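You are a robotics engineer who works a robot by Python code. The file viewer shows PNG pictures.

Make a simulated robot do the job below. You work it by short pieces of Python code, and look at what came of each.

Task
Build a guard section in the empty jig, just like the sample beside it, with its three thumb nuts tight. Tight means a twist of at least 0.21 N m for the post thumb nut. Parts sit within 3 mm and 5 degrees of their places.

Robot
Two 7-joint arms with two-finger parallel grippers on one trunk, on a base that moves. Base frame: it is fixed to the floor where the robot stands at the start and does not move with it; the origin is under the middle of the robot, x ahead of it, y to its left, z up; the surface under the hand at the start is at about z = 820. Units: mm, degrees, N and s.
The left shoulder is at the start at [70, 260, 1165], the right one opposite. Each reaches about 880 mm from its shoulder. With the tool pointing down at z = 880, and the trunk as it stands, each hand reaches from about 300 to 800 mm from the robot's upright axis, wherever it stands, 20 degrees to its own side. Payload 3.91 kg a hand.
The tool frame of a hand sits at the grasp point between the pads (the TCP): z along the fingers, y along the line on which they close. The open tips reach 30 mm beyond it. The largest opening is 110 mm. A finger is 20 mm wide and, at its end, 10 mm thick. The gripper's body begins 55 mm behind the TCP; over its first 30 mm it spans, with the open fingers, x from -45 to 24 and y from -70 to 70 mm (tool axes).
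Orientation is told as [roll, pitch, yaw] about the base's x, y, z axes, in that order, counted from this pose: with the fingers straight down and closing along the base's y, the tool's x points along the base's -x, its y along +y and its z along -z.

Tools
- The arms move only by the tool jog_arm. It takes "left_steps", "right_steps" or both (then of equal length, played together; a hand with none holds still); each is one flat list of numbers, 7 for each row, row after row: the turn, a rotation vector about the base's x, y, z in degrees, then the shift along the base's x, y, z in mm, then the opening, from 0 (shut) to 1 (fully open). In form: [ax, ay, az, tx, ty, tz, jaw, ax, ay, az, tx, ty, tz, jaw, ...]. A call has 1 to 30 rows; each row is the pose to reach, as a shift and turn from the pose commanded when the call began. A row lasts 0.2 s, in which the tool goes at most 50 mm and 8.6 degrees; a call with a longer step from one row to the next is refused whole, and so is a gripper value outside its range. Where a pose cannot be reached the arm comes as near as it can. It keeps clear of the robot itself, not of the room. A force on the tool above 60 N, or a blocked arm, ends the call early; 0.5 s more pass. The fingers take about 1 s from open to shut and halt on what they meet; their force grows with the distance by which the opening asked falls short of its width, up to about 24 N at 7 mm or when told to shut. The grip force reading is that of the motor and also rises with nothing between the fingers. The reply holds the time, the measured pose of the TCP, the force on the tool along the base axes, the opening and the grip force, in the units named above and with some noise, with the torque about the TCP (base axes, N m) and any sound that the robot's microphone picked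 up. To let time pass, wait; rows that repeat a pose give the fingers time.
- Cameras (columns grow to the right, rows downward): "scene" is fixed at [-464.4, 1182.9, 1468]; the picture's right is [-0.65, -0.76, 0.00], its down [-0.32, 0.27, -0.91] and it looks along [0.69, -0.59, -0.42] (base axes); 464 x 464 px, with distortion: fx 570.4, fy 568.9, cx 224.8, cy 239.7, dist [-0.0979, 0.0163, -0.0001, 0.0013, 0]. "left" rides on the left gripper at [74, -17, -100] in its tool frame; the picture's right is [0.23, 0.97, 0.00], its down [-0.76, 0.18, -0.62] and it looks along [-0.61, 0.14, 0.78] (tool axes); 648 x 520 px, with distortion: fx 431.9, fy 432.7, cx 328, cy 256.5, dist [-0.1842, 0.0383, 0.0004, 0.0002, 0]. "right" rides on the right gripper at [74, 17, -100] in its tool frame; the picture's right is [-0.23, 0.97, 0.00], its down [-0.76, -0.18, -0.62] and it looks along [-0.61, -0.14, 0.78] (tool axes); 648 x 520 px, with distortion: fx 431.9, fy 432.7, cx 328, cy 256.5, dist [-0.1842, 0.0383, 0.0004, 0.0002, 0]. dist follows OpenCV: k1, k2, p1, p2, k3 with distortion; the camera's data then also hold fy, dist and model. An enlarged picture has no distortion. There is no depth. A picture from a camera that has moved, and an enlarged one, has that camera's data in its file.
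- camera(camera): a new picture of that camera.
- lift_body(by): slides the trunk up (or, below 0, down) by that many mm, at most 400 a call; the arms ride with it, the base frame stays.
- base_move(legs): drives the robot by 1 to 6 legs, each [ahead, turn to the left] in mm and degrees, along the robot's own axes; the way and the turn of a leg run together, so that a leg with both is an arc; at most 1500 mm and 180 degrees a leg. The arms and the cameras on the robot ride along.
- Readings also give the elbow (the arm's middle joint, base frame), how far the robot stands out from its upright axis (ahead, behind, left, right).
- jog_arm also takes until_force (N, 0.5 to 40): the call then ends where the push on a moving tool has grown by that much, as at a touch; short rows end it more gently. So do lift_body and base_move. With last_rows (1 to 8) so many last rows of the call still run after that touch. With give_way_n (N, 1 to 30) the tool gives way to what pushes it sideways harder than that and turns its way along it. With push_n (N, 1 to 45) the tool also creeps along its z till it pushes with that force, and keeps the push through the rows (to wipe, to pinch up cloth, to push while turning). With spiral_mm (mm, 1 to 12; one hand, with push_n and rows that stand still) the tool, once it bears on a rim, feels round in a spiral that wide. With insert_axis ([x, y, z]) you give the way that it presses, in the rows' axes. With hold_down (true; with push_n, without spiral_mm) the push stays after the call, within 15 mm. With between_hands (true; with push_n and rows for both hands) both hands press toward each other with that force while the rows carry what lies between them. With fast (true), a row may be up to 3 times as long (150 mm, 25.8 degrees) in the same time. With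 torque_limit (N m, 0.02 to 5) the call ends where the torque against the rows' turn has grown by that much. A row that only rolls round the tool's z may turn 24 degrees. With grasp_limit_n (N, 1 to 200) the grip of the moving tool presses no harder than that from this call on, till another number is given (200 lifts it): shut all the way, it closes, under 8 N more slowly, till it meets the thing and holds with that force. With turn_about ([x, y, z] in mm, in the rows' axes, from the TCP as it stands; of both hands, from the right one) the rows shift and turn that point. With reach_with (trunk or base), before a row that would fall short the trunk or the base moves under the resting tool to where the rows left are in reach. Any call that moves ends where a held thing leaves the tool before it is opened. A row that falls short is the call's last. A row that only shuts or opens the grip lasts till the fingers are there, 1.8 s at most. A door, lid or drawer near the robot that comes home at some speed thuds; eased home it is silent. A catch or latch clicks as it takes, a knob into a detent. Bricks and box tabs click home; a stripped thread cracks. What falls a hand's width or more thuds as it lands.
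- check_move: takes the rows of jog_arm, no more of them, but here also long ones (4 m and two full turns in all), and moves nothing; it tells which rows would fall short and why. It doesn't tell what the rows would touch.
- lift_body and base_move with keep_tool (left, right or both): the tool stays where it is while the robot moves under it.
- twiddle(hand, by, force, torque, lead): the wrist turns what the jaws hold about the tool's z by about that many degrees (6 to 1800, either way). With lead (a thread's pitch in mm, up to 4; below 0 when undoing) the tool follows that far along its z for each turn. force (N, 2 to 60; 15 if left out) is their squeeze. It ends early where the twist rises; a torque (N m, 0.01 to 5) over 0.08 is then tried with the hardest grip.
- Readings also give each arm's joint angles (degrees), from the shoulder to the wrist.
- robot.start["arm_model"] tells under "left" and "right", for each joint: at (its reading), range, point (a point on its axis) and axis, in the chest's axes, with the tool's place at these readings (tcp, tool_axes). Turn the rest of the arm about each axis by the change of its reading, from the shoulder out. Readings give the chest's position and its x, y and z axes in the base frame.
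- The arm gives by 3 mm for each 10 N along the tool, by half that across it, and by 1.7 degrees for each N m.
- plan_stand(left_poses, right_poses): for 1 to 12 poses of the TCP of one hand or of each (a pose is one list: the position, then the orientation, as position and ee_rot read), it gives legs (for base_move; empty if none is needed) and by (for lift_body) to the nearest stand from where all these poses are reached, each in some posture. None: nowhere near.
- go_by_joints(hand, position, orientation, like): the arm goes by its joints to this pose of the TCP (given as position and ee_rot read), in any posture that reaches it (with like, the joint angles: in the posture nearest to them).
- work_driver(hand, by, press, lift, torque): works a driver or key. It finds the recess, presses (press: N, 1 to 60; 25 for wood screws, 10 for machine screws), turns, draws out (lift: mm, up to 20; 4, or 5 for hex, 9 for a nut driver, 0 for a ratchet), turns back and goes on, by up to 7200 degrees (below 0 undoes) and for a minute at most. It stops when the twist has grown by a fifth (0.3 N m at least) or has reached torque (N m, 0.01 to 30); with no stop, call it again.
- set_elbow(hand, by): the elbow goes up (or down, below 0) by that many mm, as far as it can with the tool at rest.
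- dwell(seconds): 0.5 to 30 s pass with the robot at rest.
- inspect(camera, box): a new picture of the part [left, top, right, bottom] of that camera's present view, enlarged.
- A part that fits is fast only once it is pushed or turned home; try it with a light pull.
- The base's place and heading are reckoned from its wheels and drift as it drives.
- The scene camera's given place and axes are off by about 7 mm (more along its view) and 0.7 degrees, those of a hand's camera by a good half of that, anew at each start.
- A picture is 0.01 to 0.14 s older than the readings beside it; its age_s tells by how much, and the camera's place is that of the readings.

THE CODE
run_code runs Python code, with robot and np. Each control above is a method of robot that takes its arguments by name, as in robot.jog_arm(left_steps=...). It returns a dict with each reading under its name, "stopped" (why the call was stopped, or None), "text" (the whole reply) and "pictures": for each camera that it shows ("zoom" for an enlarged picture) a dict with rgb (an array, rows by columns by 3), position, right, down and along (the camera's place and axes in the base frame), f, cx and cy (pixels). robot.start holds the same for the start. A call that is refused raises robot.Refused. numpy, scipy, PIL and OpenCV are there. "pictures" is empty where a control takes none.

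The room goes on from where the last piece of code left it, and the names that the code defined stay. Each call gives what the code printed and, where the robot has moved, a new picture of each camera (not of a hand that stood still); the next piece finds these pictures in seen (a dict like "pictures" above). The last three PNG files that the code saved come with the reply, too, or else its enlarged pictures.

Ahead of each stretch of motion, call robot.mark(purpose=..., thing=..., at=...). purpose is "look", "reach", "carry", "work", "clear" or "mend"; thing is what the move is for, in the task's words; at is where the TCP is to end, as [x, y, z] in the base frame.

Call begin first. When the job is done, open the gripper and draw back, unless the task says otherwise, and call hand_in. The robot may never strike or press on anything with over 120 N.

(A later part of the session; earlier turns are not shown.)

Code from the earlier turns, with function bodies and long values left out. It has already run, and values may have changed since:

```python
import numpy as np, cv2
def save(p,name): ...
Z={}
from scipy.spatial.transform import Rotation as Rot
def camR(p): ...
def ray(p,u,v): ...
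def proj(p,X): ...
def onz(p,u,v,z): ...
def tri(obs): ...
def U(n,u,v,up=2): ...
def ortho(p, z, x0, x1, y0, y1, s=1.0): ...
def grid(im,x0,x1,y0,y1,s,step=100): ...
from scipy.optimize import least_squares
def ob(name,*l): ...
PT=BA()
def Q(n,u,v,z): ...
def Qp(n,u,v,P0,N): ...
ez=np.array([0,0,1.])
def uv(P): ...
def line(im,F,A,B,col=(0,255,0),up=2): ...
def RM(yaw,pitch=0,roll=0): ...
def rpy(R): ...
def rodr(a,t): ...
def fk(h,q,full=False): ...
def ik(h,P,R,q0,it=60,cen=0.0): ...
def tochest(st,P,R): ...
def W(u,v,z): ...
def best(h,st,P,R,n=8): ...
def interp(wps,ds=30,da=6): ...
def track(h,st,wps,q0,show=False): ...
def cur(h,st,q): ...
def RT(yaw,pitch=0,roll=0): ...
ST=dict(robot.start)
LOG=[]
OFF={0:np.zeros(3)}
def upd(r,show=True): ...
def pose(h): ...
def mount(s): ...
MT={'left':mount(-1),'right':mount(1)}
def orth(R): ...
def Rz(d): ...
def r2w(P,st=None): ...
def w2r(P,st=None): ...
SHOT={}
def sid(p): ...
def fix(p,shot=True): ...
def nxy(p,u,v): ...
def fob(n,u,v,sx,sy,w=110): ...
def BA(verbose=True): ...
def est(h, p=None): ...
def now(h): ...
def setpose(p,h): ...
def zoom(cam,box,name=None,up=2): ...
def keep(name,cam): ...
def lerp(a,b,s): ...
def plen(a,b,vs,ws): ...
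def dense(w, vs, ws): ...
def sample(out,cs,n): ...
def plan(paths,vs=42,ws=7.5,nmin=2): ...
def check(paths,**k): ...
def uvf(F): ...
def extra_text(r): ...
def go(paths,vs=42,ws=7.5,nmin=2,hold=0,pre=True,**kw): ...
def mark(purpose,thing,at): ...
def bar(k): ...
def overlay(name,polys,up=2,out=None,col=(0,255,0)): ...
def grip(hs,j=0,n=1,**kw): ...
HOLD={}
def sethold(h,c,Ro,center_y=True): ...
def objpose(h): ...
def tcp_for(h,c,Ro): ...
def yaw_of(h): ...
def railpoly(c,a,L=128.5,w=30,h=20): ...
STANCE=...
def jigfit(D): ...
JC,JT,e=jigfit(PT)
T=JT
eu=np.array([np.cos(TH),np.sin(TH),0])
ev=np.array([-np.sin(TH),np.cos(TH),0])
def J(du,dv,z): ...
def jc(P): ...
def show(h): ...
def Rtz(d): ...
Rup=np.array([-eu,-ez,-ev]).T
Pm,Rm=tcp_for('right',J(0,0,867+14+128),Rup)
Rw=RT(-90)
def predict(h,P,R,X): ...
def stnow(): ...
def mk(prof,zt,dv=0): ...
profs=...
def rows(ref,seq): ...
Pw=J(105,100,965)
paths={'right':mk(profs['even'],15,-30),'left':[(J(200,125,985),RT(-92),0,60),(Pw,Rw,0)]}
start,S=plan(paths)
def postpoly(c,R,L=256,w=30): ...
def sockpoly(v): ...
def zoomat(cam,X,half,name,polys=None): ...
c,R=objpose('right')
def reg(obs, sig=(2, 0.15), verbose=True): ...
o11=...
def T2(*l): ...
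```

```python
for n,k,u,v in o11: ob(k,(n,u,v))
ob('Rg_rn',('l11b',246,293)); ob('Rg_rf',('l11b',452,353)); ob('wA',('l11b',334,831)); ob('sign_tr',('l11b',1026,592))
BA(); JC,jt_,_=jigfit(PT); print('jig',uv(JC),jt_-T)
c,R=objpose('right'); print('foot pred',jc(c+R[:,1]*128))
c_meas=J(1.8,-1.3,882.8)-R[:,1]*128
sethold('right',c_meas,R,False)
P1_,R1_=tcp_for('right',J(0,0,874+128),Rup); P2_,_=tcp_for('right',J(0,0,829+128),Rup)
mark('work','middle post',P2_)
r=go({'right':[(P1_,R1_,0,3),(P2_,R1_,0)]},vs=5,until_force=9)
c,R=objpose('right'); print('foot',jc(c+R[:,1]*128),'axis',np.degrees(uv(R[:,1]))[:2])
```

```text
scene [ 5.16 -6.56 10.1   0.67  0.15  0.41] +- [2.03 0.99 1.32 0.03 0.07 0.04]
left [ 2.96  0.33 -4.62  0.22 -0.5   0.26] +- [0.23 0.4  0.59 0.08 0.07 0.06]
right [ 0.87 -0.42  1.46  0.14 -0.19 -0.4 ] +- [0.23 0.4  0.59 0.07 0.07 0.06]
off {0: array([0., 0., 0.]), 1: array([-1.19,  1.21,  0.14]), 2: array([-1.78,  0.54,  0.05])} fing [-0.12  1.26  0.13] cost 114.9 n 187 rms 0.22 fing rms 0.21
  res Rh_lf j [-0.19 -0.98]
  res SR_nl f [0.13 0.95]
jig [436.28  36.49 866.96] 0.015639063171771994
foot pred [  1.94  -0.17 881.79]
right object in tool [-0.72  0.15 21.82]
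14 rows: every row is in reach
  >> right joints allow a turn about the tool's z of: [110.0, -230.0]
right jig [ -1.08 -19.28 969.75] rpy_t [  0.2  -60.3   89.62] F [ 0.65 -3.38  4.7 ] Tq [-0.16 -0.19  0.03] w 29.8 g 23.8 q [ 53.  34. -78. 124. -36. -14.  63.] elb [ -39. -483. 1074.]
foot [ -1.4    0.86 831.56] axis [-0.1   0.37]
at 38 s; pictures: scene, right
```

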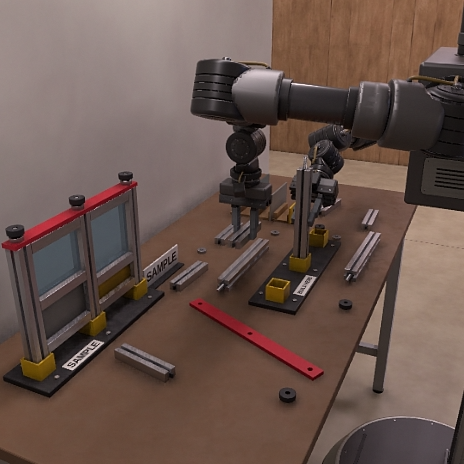

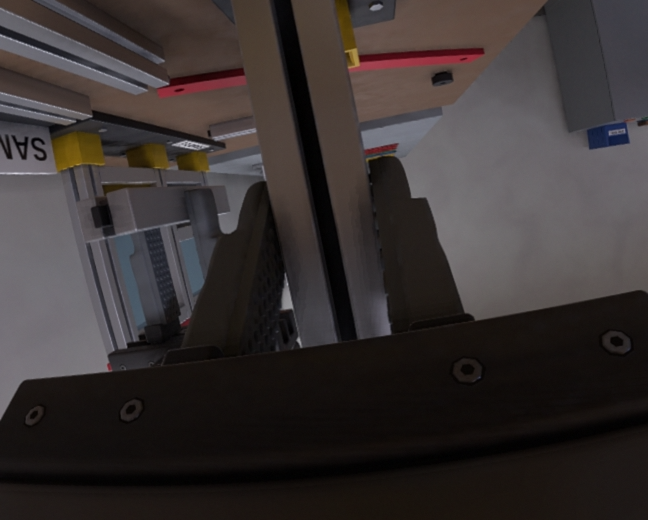

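```python
def stud(v,du=0,dv=0): return [[J(du,v+dv,1088),J(du,v+dv,1118)]]
zoomat('scene',J(0,0,1085),25,'s12',postpoly(J(0,0,960),Rup)+stud(0))
zoomat('left',J(0,0,870),70,'l12',postpoly(J(0,0,960),Rup)+sockpoly(0))
cRi,aRi=bar('Ri'); cRj,aRj=bar('Rj'); cRh,aRh=bar('Rh'); cRg,aRg=bar('Rg'); cP2,aP2=bar('P2')
for n,c,a in [('Ri',cRi,aRi),('Rj',cRj,aRj),('Rh',cRh,aRh),('Rg',cRg,aRg),('P2',cP2,aP2)]: print(n,jc(c),a)
```

```text
Ri [ -92.   -399.52  839.15] 1.621203717917488
Rj [  50.81 -456.8   839.17] -8.695594457192813
Rh [ 251.26 -131.92  839.16] -0.39756045347430197
Rg [231.44 144.24 839.19] -3.8397957825336704
P2 [132.33  34.96 849.06] -0.47545275061954284
at 38 s; pictures: s12.png, l12.png
```

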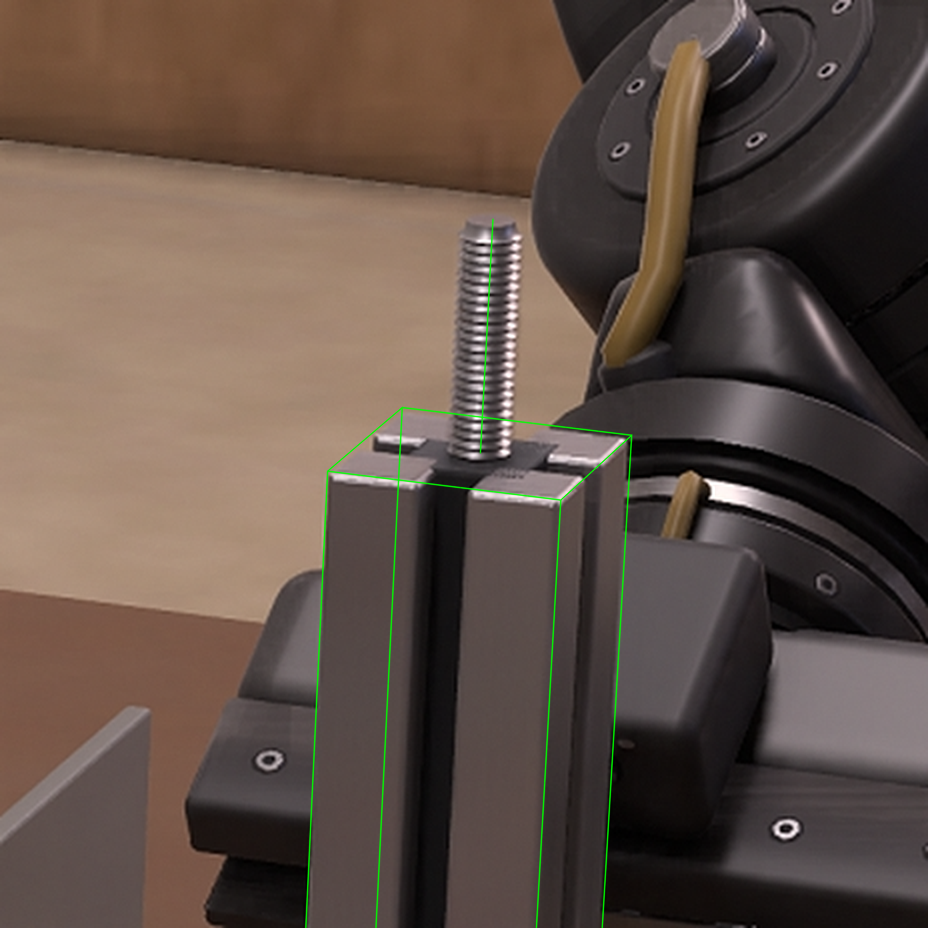

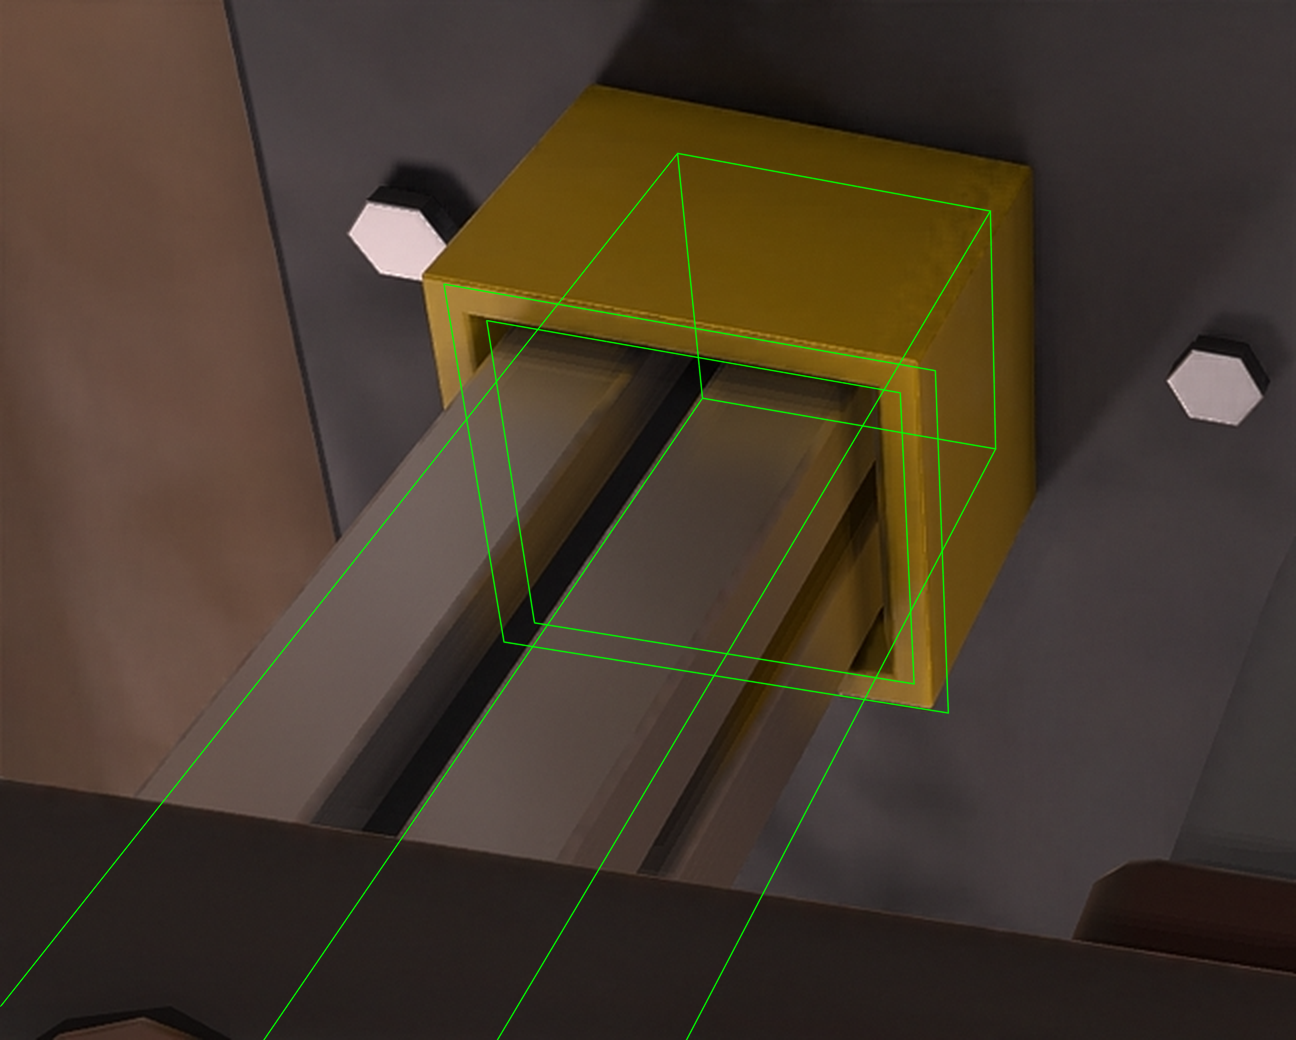

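```python
OFF[3]=OFF[2].copy()
for n in ('r10a','r10b','r10c','l10a'): Z[n]['st']=3
for k,u,v in [('SM_nl',421,275),('SM_fl',917,361),('SM_fr',932,707),('bMn',399,240),('bMf',1216,388)]: ob(k,('l12',u,v))
BA(); JC,jt_,_=jigfit(PT); print('jig',uv(JC),jt_-T)
POSTS=[0]
def armpts(h,q,st):
    P,R,ax,pt=fk(h,q,True); Rz_=Rz(st[2]); f=lambda p:Rz_@p+[st[0],st[1],st[3]]
    S=[('J6',f(pt[5]),48),('J5',f(pt[4]),55),('elbow',f(pt[3]),68),('ring',f(P-135*R[:,2]),40)]
    S+=[('fore',f(pt[3]+(pt[4]-pt[3])*s),45) for s in (.25,.45,.65,.85)]+[('upper',f(pt[1]+(pt[3]-pt[1])*s),62) for s in (.4,.6,.8)]
    return S
def clear(paths,top=1120,**k):
    start,S=plan(paths,**k); st=stnow()
    for h in S:
        q=np.array(ST[h+'_joint angles'],float); worst=(1e9,); emax=0
        for i,(P,R,j) in enumerate(S[h]):
            q,e=ik(h,*tochest(st,P,R),q,it=25,cen=0.05); emax=max(emax,e)
            for n,c,r_ in armpts(h,q,st):
                a=jc(c)
                for v in POSTS:
                    for w_,tp in ((15,1088),(4,top)):
                        d=np.linalg.norm([max(abs(a[0])-w_,0),max(abs(a[1]-v)-w_,0),max(a[2]-tp,0)])-r_
                        if d<worst[0]: worst=(round(d),n,'row',i,'post',v)
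        print(' ',h,'clearance',worst,'ik err',round(emax,1),'q end',q.round(),'J5',jc(armpts(h,q,st)[1][1]).round())
Rrail=Rz(T)
Pb,Rb=tcp_for('left',J(0,80+12,877+10),Rrail); print(jc(Pb),rpy(Rz(-T)@Rb))
cRi,aRi=bar('Ri'); RRi=RT(-270+aRi); gRi=cRi.copy(); gRi[2]=852.5
Pr,Rr_=now('right')
paths={'right':[(Pr-ev*70+ez*15,Rr_,0.45,40),(gRi+[0,0,130]+ev*60,RT(-270,-15),0.45,70),(gRi+[0,0,70],RRi,0.45)],
       'left':[(Pb+[0,0,35]+eu*20+ev*4,Rb,0,30),(Pb,Rb,0)]}
check(paths); clear(paths)
check({'right':paths['right']+[(gRi,RRi,0.45)]})
```

```text
scene [ 4.89 -6.71 10.16  0.67  0.16  0.41] +- [2.04 0.99 1.32 0.03 0.07 0.04]
left [ 2.95  0.37 -4.76  0.23 -0.51  0.28] +- [0.23 0.4  0.59 0.08 0.07 0.06]
right [ 0.88 -0.38  1.31  0.14 -0.19 -0.4 ] +- [0.22 0.39 0.59 0.07 0.07 0.07]
off {0: array([0., 0., 0.]), 1: array([-1.22,  1.18,  0.14]), 2: array([-0.08,  0.54,  0.14]), 3: array([-2.65,  0.55,  0.03])} fing [-0.11  1.3   0.12] cost 112.6 n 192 rms 0.22 fing rms 0.2
  res Rh_lf j [-0.18 -0.98]
  res SR_nl f [0.13 0.95]
jig [436.24  36.52 867.13] 0.001849482470277053
[  0.06  93.74 909.37] [ -0.14   0.02 -90.  ]
13 rows: right hand would fall short: row 8, 9, 10, 11, 12, 13 (row 8: joint 3, 4 at its end (1 is at the shoulder); short by 28.0 mm and 5.0 degrees; another posture of the arm reaches the last pose; with reach_with the robot looks for a place from which the rows are in reach)
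  right clearance (95, 'ring', 'row', 0, 'post', 0) ik err 17.0 q end [ 109.   56. -147.  144.  -54.  -24.   73.] J5 [ -57. -410. 1181.]
  left clearance (32, 'J6', 'row', 12, 'post', 0) ik err 0.0 q end [  93.   15. -117.  125.  -66.  -12.  107.] J5 [  17.   89. 1175.]
14 rows: right hand would fall short: row 7, 8, 9, 10, 11 (row 7: joint 3, 4 at its end (1 is at the shoulder); short by 8.0 mm and 1.0 degrees; another posture of the arm reaches the last pose; with reach_with the robot looks for a place from which the rows are in reach)
at 38 s; pictures: scene
```

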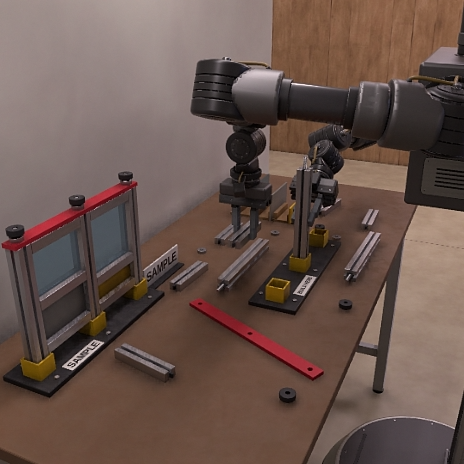

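```python
cRj,aRj=bar('Rj'); RRj=RT(-270+aRj); gRj=cRj.copy(); gRj[2]=852.5
Pr,Rr_=now('right')
paths={'right':[(Pr-ev*70+ez*15,Rr_,0.45,40),(gRj+[0,0,140]+ev*90-eu*20,RT(-275,-15),0.45,70),(gRj+[0,0,70],RRj,0.45)],
       'left':[(Pb+[0,0,35]+eu*20+ev*4,Rb,0,30),(Pb,Rb,0)]}
ok=check(paths); clear(paths)
if ok:
    mark('clear','middle post',Pr-ev*70+ez*15)
    grip('right',0.45)
    mark('carry','bottom left rail',Pb)
    r=go(paths,pre=False)
    c,R=objpose('left'); print('rail',jc(c))
    zoomat('right',cRj,150,'r13',railpoly(cRj-[0,0,9.8],aRj,129)[:1])
    zoomat('scene',J(0,80,885),40,'s13',railpoly(c,yaw_of('left'),129)+sockpoly(160)+postpoly(J(0,0,960),Rup))
```

```text
14 rows: every row is in reach
  right clearance (95, 'ring', 'row', 0, 'post', 0) ik err 0.0 q end [  85.   63. -101.  113.  -77.   -8.   58.] J5 [  59. -464. 1189.]
  left clearance (32, 'J6', 'row', 13, 'post', 0) ik err 0.0 q end [  93.   15. -117.  125.  -66.  -12.  107.] J5 [  17.   89. 1175.]
  >> right joints allow a turn about the tool's z of: [110.0, -240.0]
right jig [  1.09 -19.76 969.75] rpy_t [  0.48 -60.26  89.51] F [-1.08  0.05  0.5 ] Tq [-0.   -0.01  0.01] w 49.9 g 0.1 q [ 54.  34. -78. 124. -37. -14.  64.] elb [ -31. -482. 1076.]
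  >> left joints allow a turn about the tool's z of: [280.0, -60.0]
  >> right joints allow a turn about the tool's z of: [110.0, -230.0]
right jig [  51.27 -457.03  919.74] rpy_t [ 0.02  0.14 81.46] F [ 0.34 -0.71 -0.5 ] Tq [ 0.01 -0.   -0.02] w 49.9 g 0.0 q [  89.   62. -108.  113.  -73.   -8.   58.] elb [-104. -620. 1258.]
left jig [ -0.89  93.95 910.76] rpy_t [ -0.21  -0.17 -89.91] F [ 0.04  0.09 -1.  ] Tq [-0.   -0.01 -0.03] w 29.3 g 24.0 q [  91.   16. -116.  125.  -68.  -13.  106.] elb [  68.  300. 1267.]
rail [ -0.97  92.14 888.4 ]
at 43 s; pictures: scene, right, left, r13.png, s13.png
```

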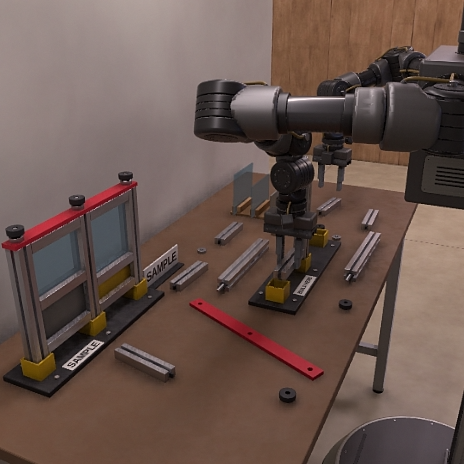

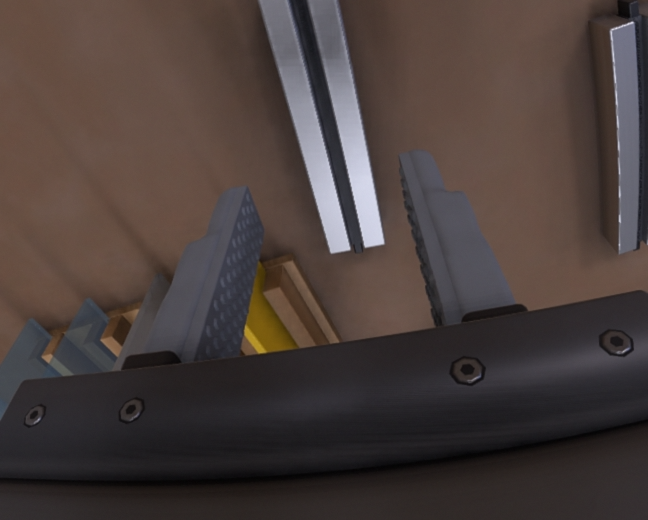

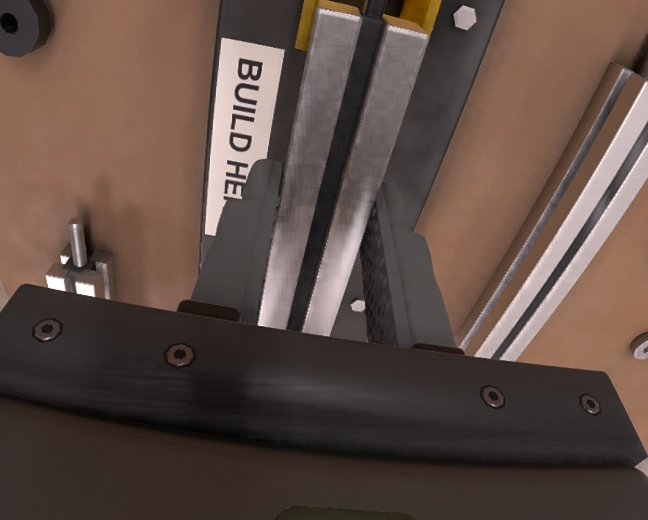

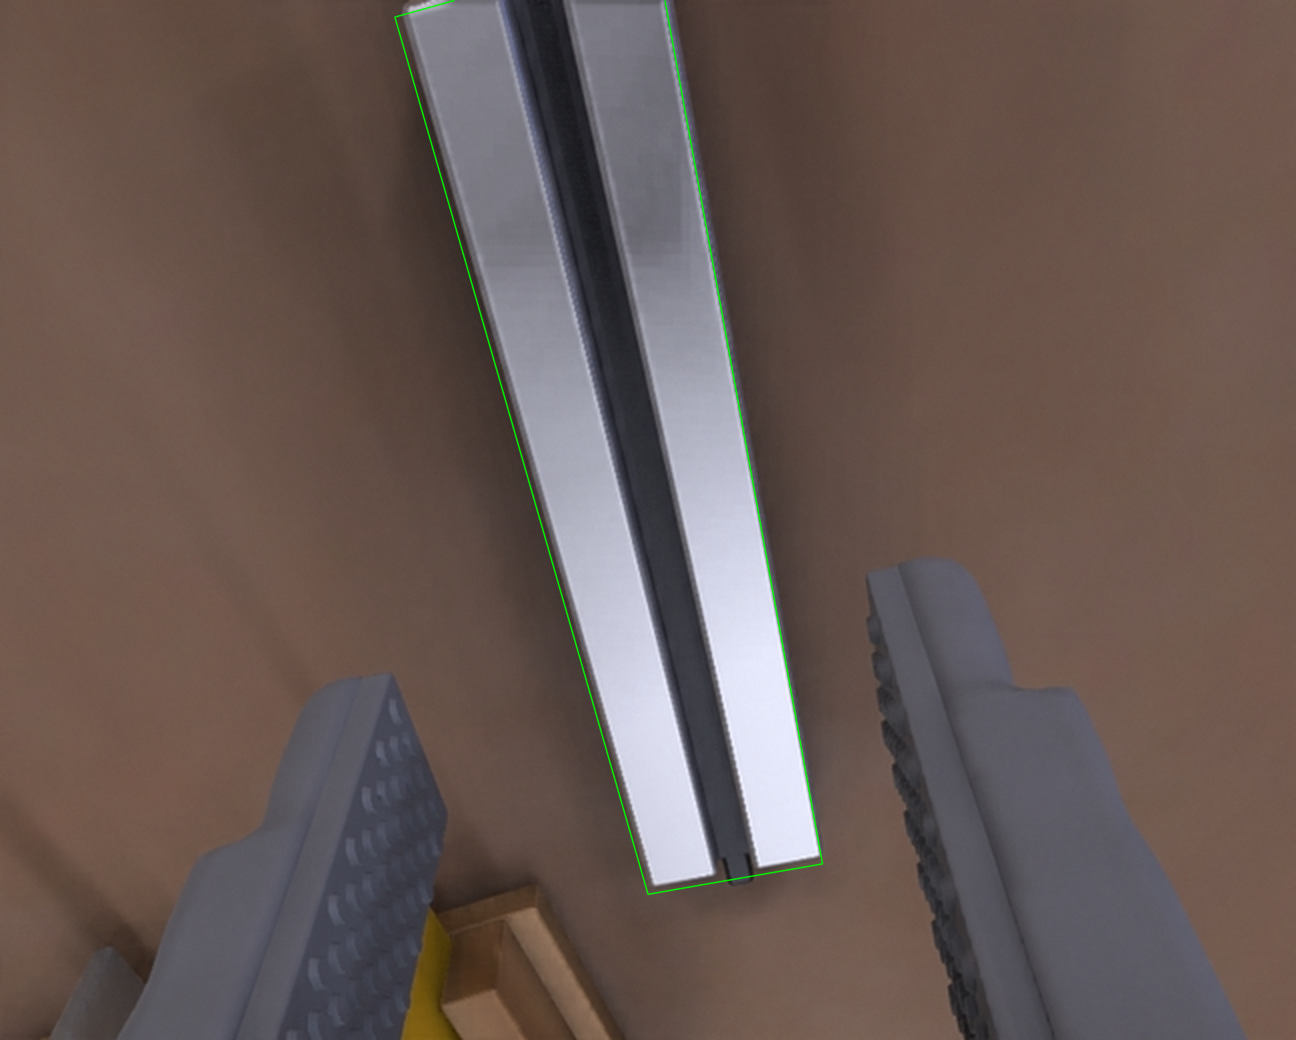

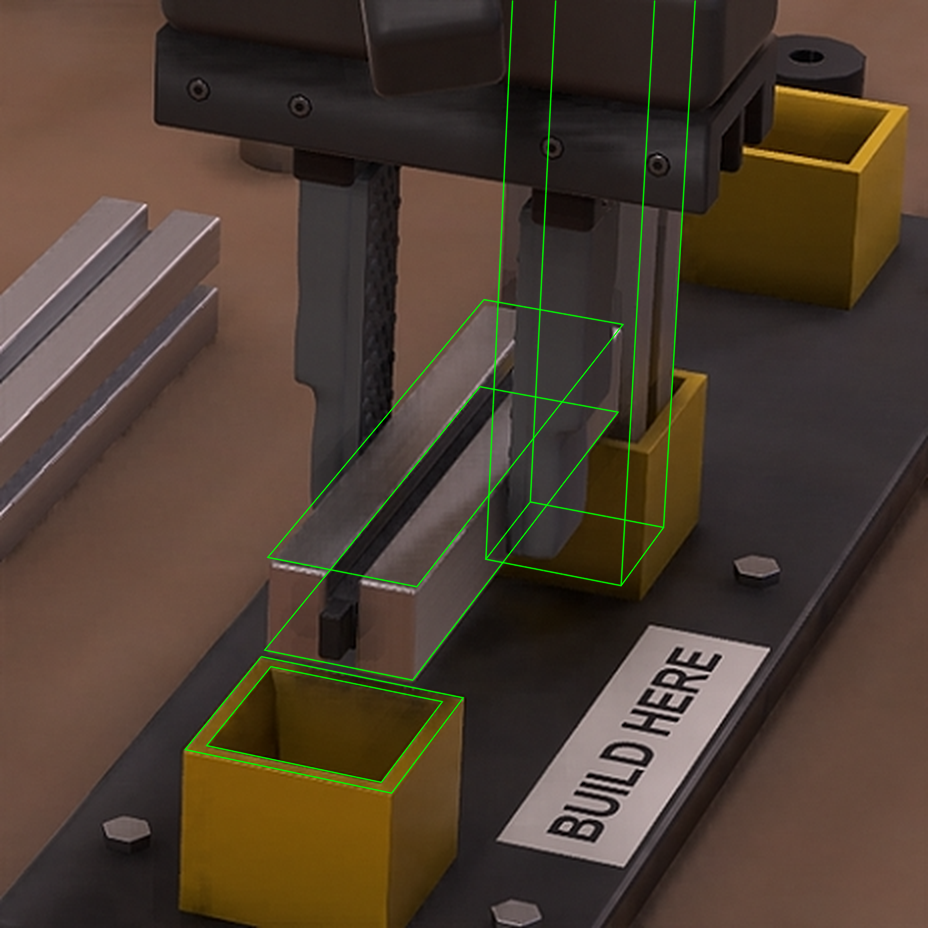

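```python
zoom('left',[205,0,495,140],'l13a'); zoom('left',[290,250,400,335],'l13b'); zoom('left',[0,190,160,310],'l13c')
```

```text
at 43 s; pictures: l13a.png, l13b.png, l13c.png
```

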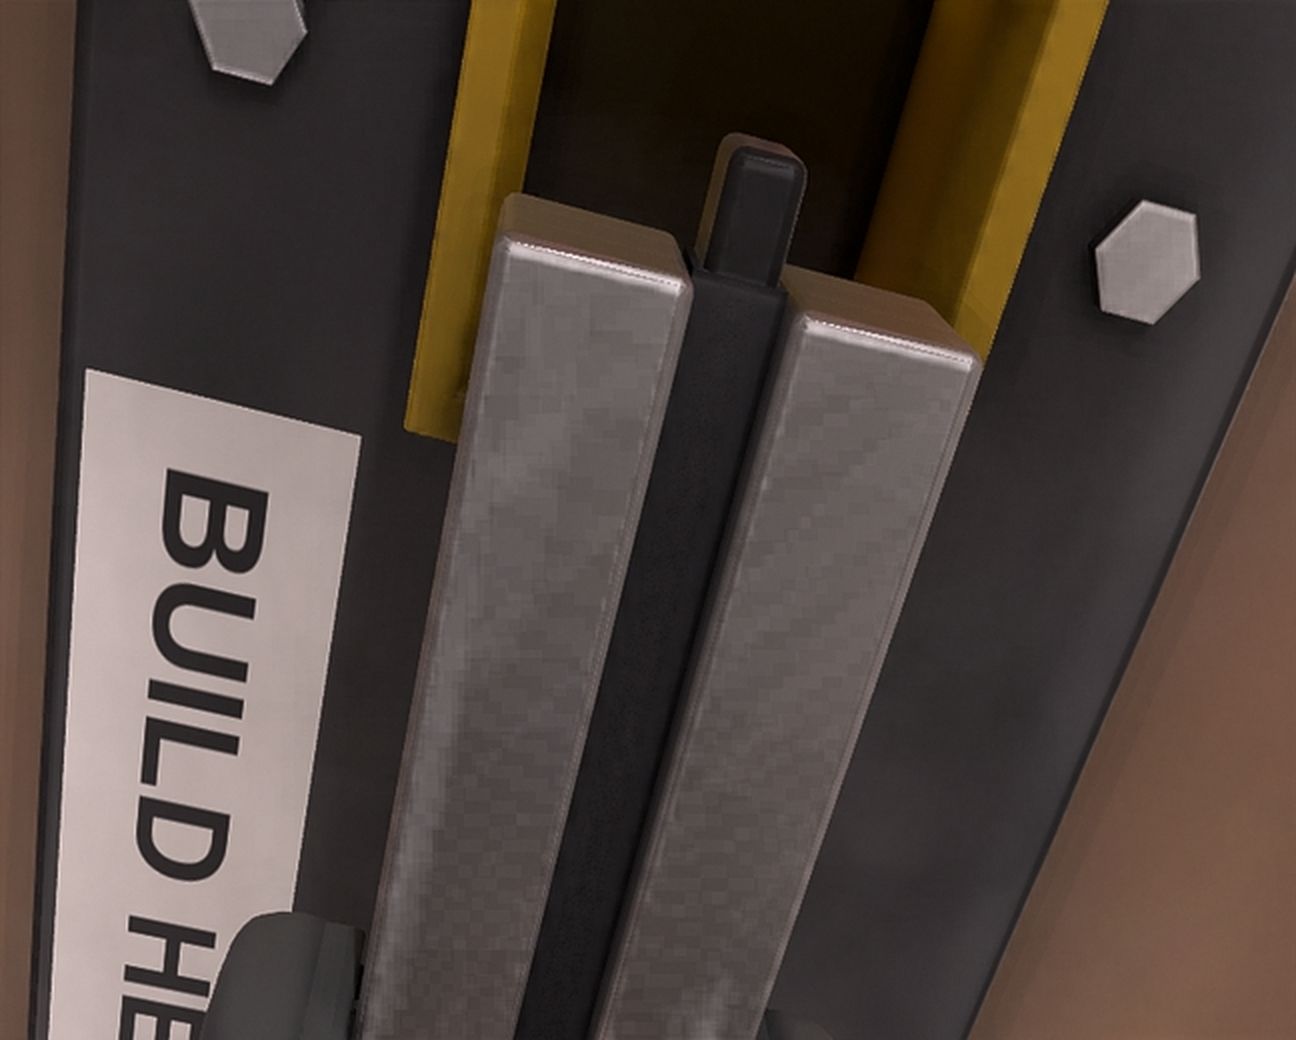

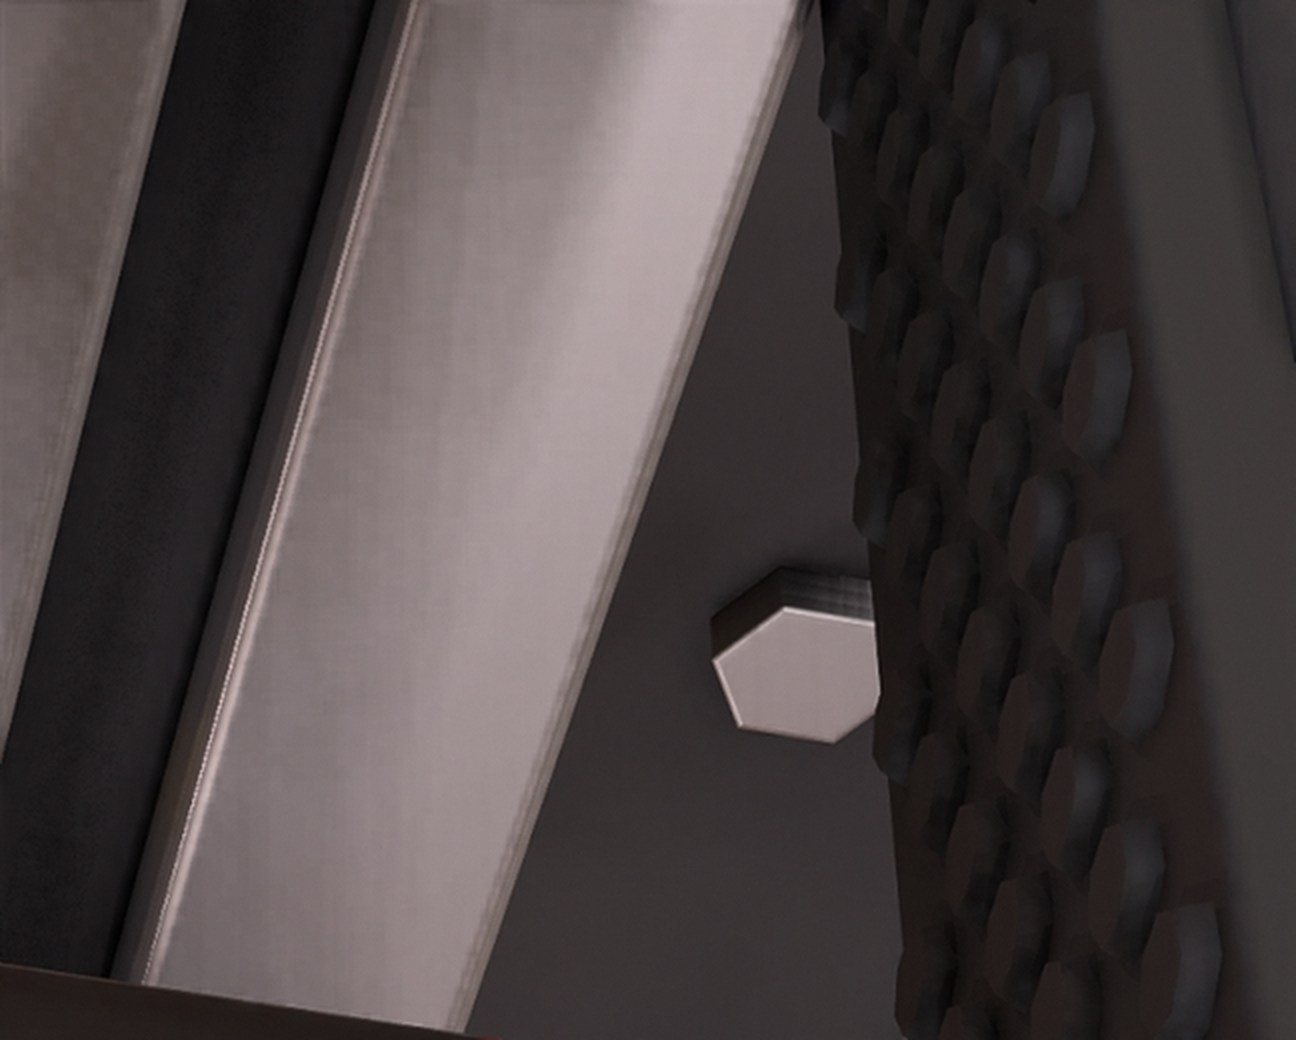

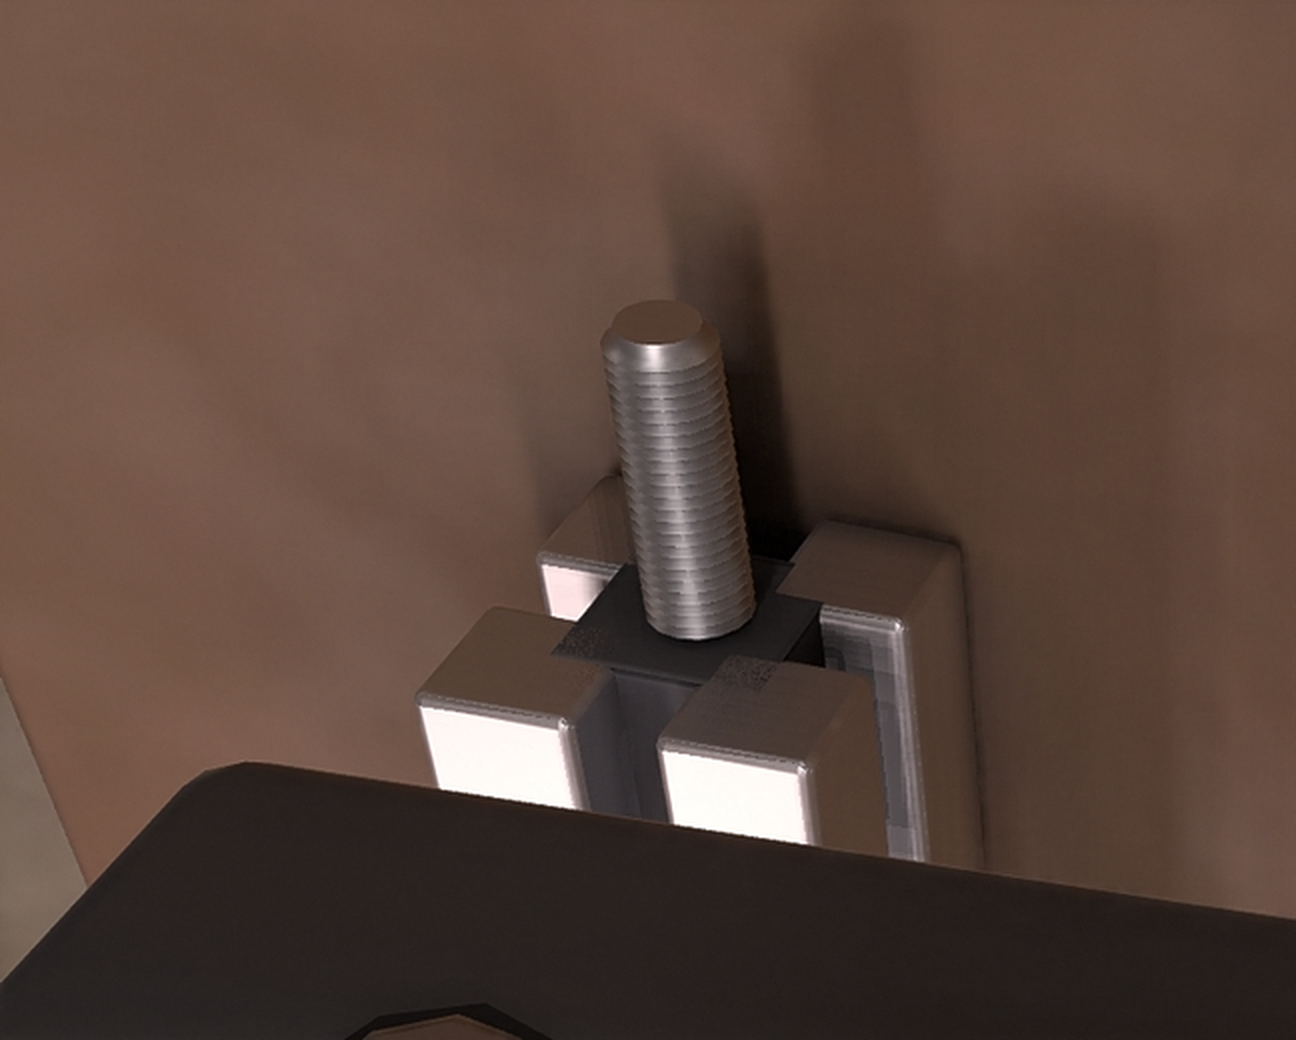

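```python
_now0=now
def now(h,corr=True):
    P,R=est(h); t,M=MT[h]; p={'cam':h,'st':STANCE,'position':P+R@t}; p['right'],p['down'],p['along']=M@R.T
    Pw_,Rw_=r2w(P),Rz(OFF[STANCE][2])@R
    if corr and sid(p) in SHOT:
        a,b=fix(p),fix(p,False); dR=camR(a).T@camR(b); return a['position']+dR@(Pw_-b['position']),dR@Rw_
    return Pw_,Rw_
o13=[('l13a','bLf',1147,262),('l13a','SL_nr',404,430),('l13b','bMf',809.5,675.5),('l13a','bLn',247,25)]
reg(o13,sig=(1,0.1))
for n,k,u,v in o13[:3]: ob(k,(n,u,v))
c,R=objpose('left'); print('rail pred',jc(c),yaw_of('left'))
for a,b in [((500,237),(417,588)),((983,362),(269,562))]:
    X,e=T2(('l13a',)+a,('s13',)+b); print(jc(X),e)
zt=c[2]+10
print([jc(Q('l13a',*x,zt)) for x in [(500,237),(983,362)]],[jc(Q('l13b',*x,zt)) for x in [(465,1032),(812,2)]])
print('P1 stud end',[jc(Q('l13c',*x,849.2)) for x in [(418,703),(808,768)]], [jc(Q('k',*x,849.2)) for x in [(511,578),(423,563),(681,309),(606,296)]])
```

```text
reg left shift uvz [-0.06  0.32 -0.02] rot [ 0.04 -0.08  0.08] rms 0.25
rail pred [ -1.23  92.51 888.32] -0.01697449120020167
[-16.32 157.36 898.42] [0.14, 0.14]
[ 13.19 157.42 897.78] [0.08, 0.08]
[array([-16.19, 157.4 , 898.32]), array([ 12.98, 157.47, 898.32])] [array([ 13.11,  41.48, 898.32]), array([ 13.01,  87.39, 898.32])]
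P1 stud end [array([-139.37,   -5.31,  849.2 ]), array([-110.06,   -5.64,  849.2 ])] [array([-140.01,   -5.98,  849.2 ]), array([-110.36,   -4.84,  849.2 ]), array([-148.48, -259.77,  849.2 ]), array([-119.37, -260.8 ,  849.2 ])]
at 43 s; pictures: none, as the robot has not moved
```

```python
sethold('left',J(-1.5,92.9,888.1),Rz(T),False)
Pa,Ra=tcp_for('left',J(0,89,884),Rrail); Pb1,_=tcp_for('left',J(0,79.7,881),Rrail); Pb2,_=tcp_for('left',J(0,79.7,875.5),Rrail)
mark('work','bottom left rail',Pb2)
r=go({'left':[(Pa,Ra,0,2),(Pb1,Ra,0,1.5),(Pb2,Ra,0)]},vs=3,until_force=5)
c,R=objpose('left'); print('rail',jc(c),yaw_of('left'))
zoomat('scene',J(0,80,885),40,'s14',railpoly(J(0,80,877),0,129)+sockpoly(160)); zoom('left',[205,0,495,140],'l14a')
```

```text
left object in tool [-1.36 -0.27 22.59]
10 rows: every row is in reach
STOPPED: stopped in row 10 (left hand): the force on the tool changed by as much as was asked; the commanded pose now lies on the row's line, as far along as the tool got
  >> left joints allow a turn about the tool's z of: [280.0, -60.0]
  >> stopped in row 10 (left hand): the force on the tool changed by as much as was asked; the commanded pose now lies on the row's line, as far along as the tool got
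left jig [  0.45  81.27 900.8 ] rpy_t [ -0.18  -0.15 -89.94] F [-0.28  0.35 -1.1 ] Tq [ 0.05 -0.    0.  ] w 29.3 g 24.5 q [  90.   14. -116.  122.  -68.  -13.  106.] elb [  69.  287. 1256.]
rail [  0.11  79.85 878.21] 0.057623801677721076
at 46 s; pictures: scene, left, s14.png, l14a.png
```

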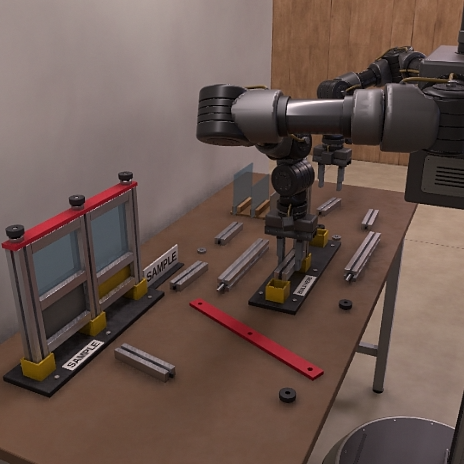

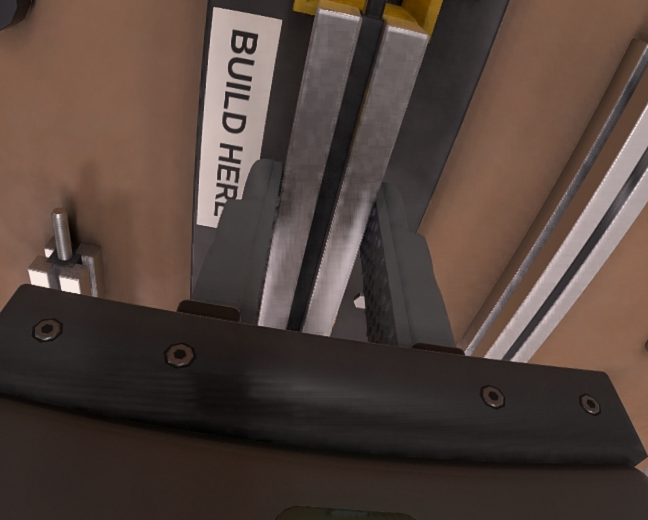

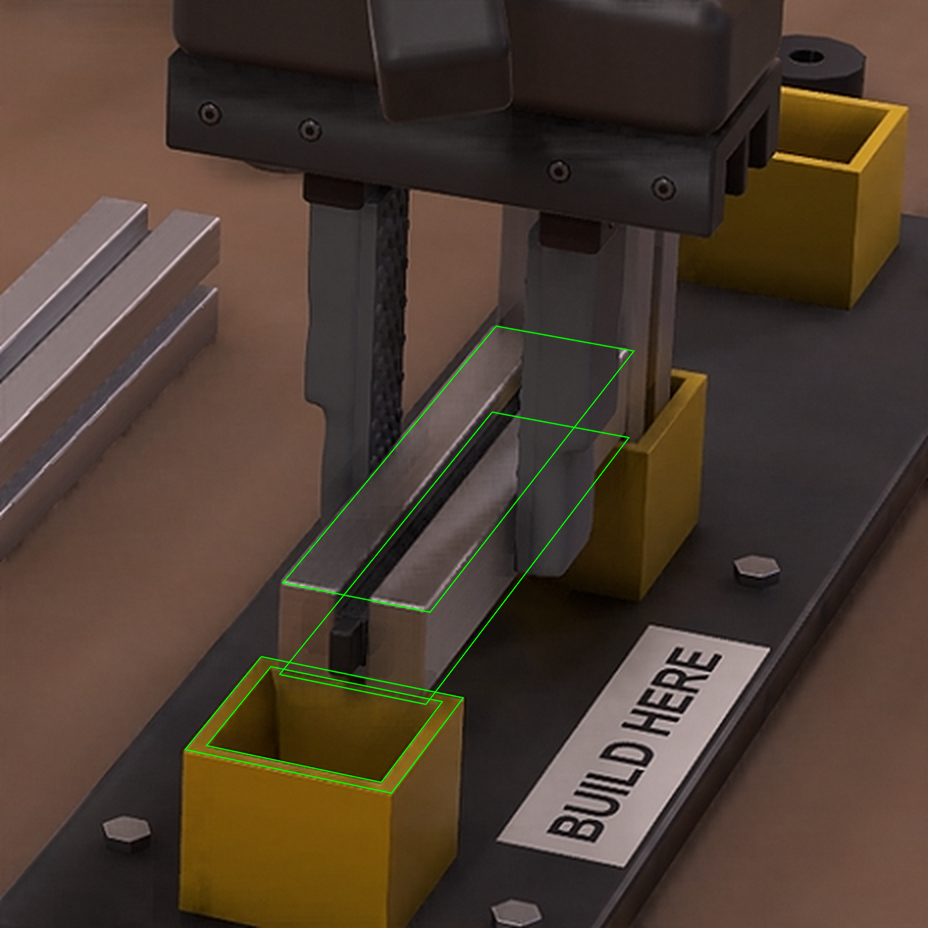

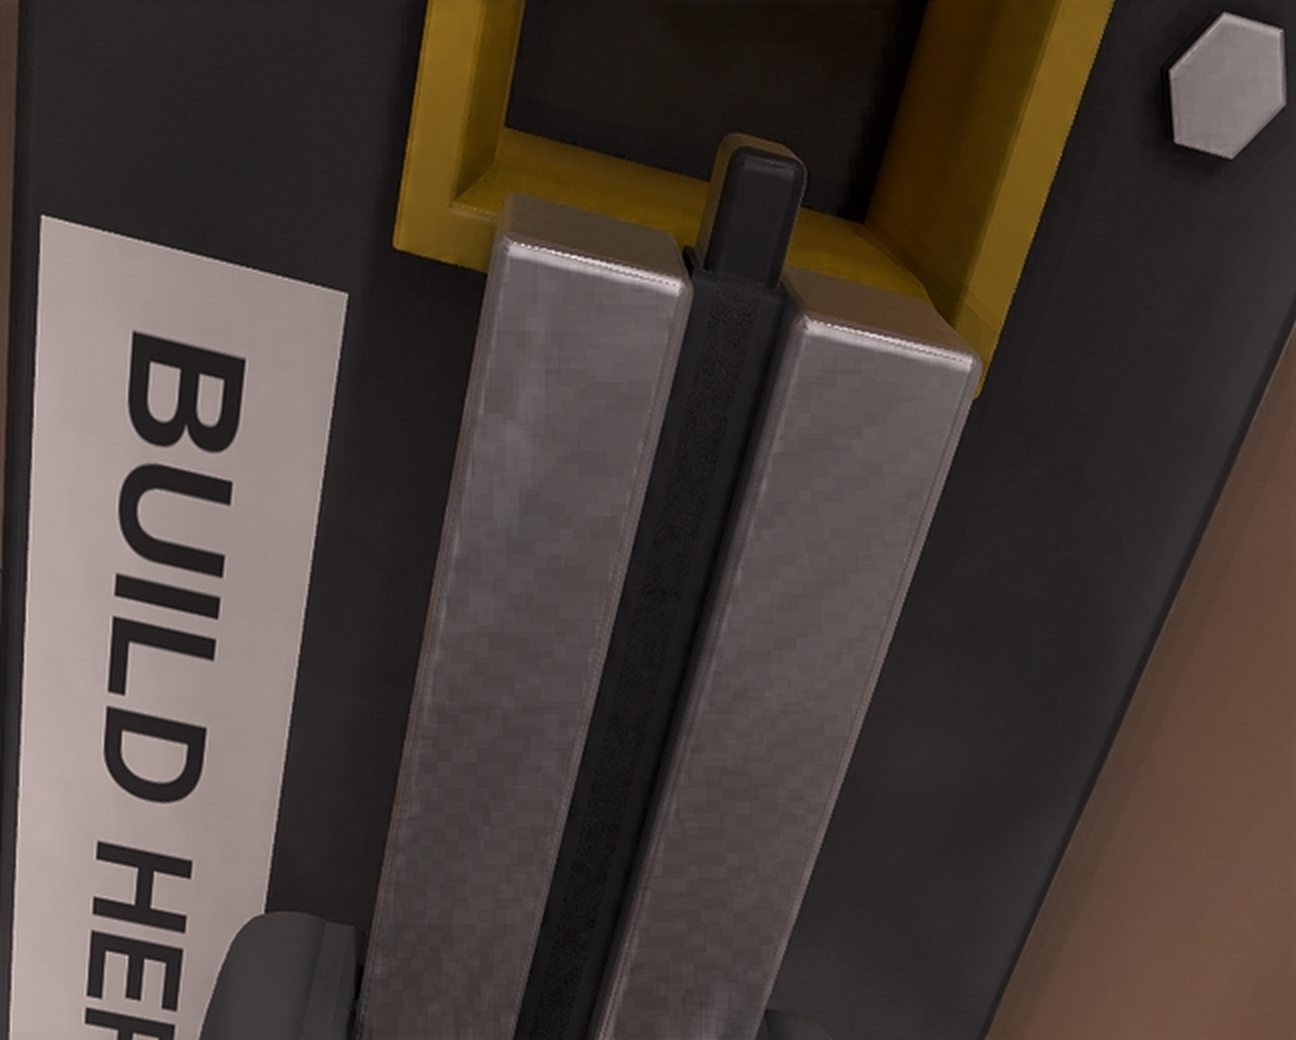

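```python
reg([('l14a','bLf',1228,86),('l14a','SL_nr',393,247),('l14a',J(-17.6,142.4,JC[2]),451,205)],sig=(1,0.1))
print([jc(Q('l14a',*x,887.3)) for x in [(500,237),(983,362)]], 'tongue',[jc(Q('l14a',*x,882.3)) for x in [(735,148),(803,166)]])
c,R=objpose('left'); print('rail',jc(c))
print([jc(Q('r13',*x,839.2)) for x in [(653,885),(819,856),(408,12)]],[jc(PT[k]) for k in ('Rj_lf','Rj_ln','Rj_rf')])
c1=[Q('r13',*x,839.2) for x in [(653,885),(819,856),(408,12)]]
cRj=(c1[1]+c1[2])/2; gRj=cRj.copy(); gRj[2]=852.5
cP2,aP2=bar('P2'); RP2=RT(-90+aP2,-30); gP2=cP2+Rz(aP2)@ev*11; gP2[2]=853.7
Pl,Rl_=now('left')
paths={'left':[(Pl+ez*45,Rl_,0.42,25),(gP2+[0,0,110]+ev*20-eu*20,RT(-90,-22),0.45,50),(gP2+[0,0,70],RP2,0.45)]}
check(paths); clear(paths)
check({'left':paths['left']+[(gP2,RP2,0.45)]}); clear({'left':paths['left']+[(gP2,RP2,0.45)]})
```

```text
reg left shift uvz [ 0.69 -0.4  -0.92] rot [-0.02 -0.01  0.01] rms 0.09
[array([-13.97, 143.86, 887.3 ]), array([ 15.25, 143.95, 887.3 ])] tongue [array([ -1.6 , 150.57, 882.3 ]), array([  2.51, 150.6 , 882.3 ])]
rail [  0.79  79.39 877.32]
[array([  73.84, -396.47,  839.2 ]), array([  45.71, -392.15,  839.2 ]), array([  54.21, -522.6 ,  839.2 ])] [array([  74.88, -396.06,  839.27]), array([  45.92, -390.96,  839.35]), array([  55.37, -522.13,  839.3 ])]
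8 rows: every row is in reach
  left clearance (20, 'J6', 'row', 0, 'post', 0) ik err 0.0 q end [  83.   29. -104.  101.  -46.    2.   68.] J5 [ 131.  179. 1156.]
9 rows: every row is in reach
  left clearance (20, 'J6', 'row', 0, 'post', 0) ik err 0.0 q end [  75.   27. -105.   93.  -42.    0.   61.] J5 [ 133.  180. 1085.]
at 46 s; pictures: scene
```

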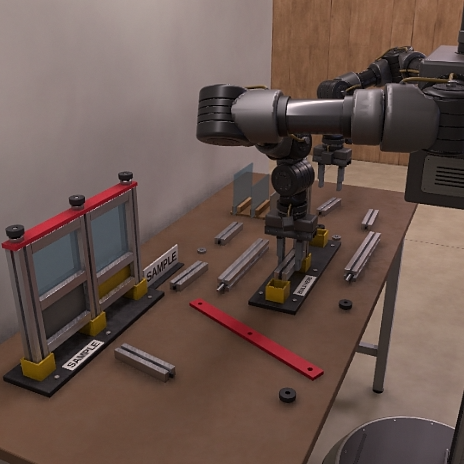

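```python
RP2=RT(-90+aP2,-38); gP2=cP2+Rz(aP2)@ev*9; gP2[2]=852.2
Pl,Rl_=now('left')
paths={'left':[(Pl+ez*45,Rl_,0.42,25),(gP2+[0,0,105]+ev*25-eu*25,RT(-90,-26),0.45,50),(gP2+[0,0,60],RP2,0.45)],'right':[(gRj,RRj,0.45)]}
if check({'left':paths['left']+[(gP2,RP2,0.45)]}):
    mark('clear','bottom left rail',Pl+ez*45)
    grip('left',0.42)
    mark('reach','left post and bottom right rail',gP2)
    r=go(paths,vs=36)
    zoomat('left',cP2,170,'l15',postpoly(cP2-[0,0,14.8],Rz(T+aP2)))
    zoomat('scene',J(0,80,885),40,'s15',railpoly(J(0,80,877),0,129)+sockpoly(160))
```

```text
10 rows: every row is in reach
  >> left joints allow a turn about the tool's z of: [280.0, -60.0]
left jig [  1.21  81.58 900.27] rpy_t [ -0.19  -0.13 -89.92] F [-0.43  0.97 -0.3 ] Tq [-0.03 -0.01  0.02] w 46.4 g 0.0 q [  90.   14. -116.  122.  -68.  -13.  106.] elb [  70.  290. 1256.]
9 rows: every row is in reach
  >> left joints allow a turn about the tool's z of: [250.0, -120.0]
  >> right joints allow a turn about the tool's z of: [120.0, -230.0]
left jig [132.44  43.47 911.83] rpy_t [  0.23 -37.77 -90.66] F [0.89 0.25 0.2 ] Tq [-0.01 -0.02  0.04] w 49.7 g 0.1 q [  80.   32. -104.   99.  -38.    5.   64.] elb [  26.  400. 1202.]
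right jig [  49.87 -456.44  852.2 ] rpy_t [ 0.04  0.13 81.44] F [ 0.47 -0.66  1.2 ] Tq [-0.01  0.05  0.01] w 49.9 g 0.1 q [  81.   60. -110.  107.  -64.  -12.   54.] elb [ -92. -608. 1223.]
at 49 s; pictures: scene, right, left, l15.png, s15.png
```

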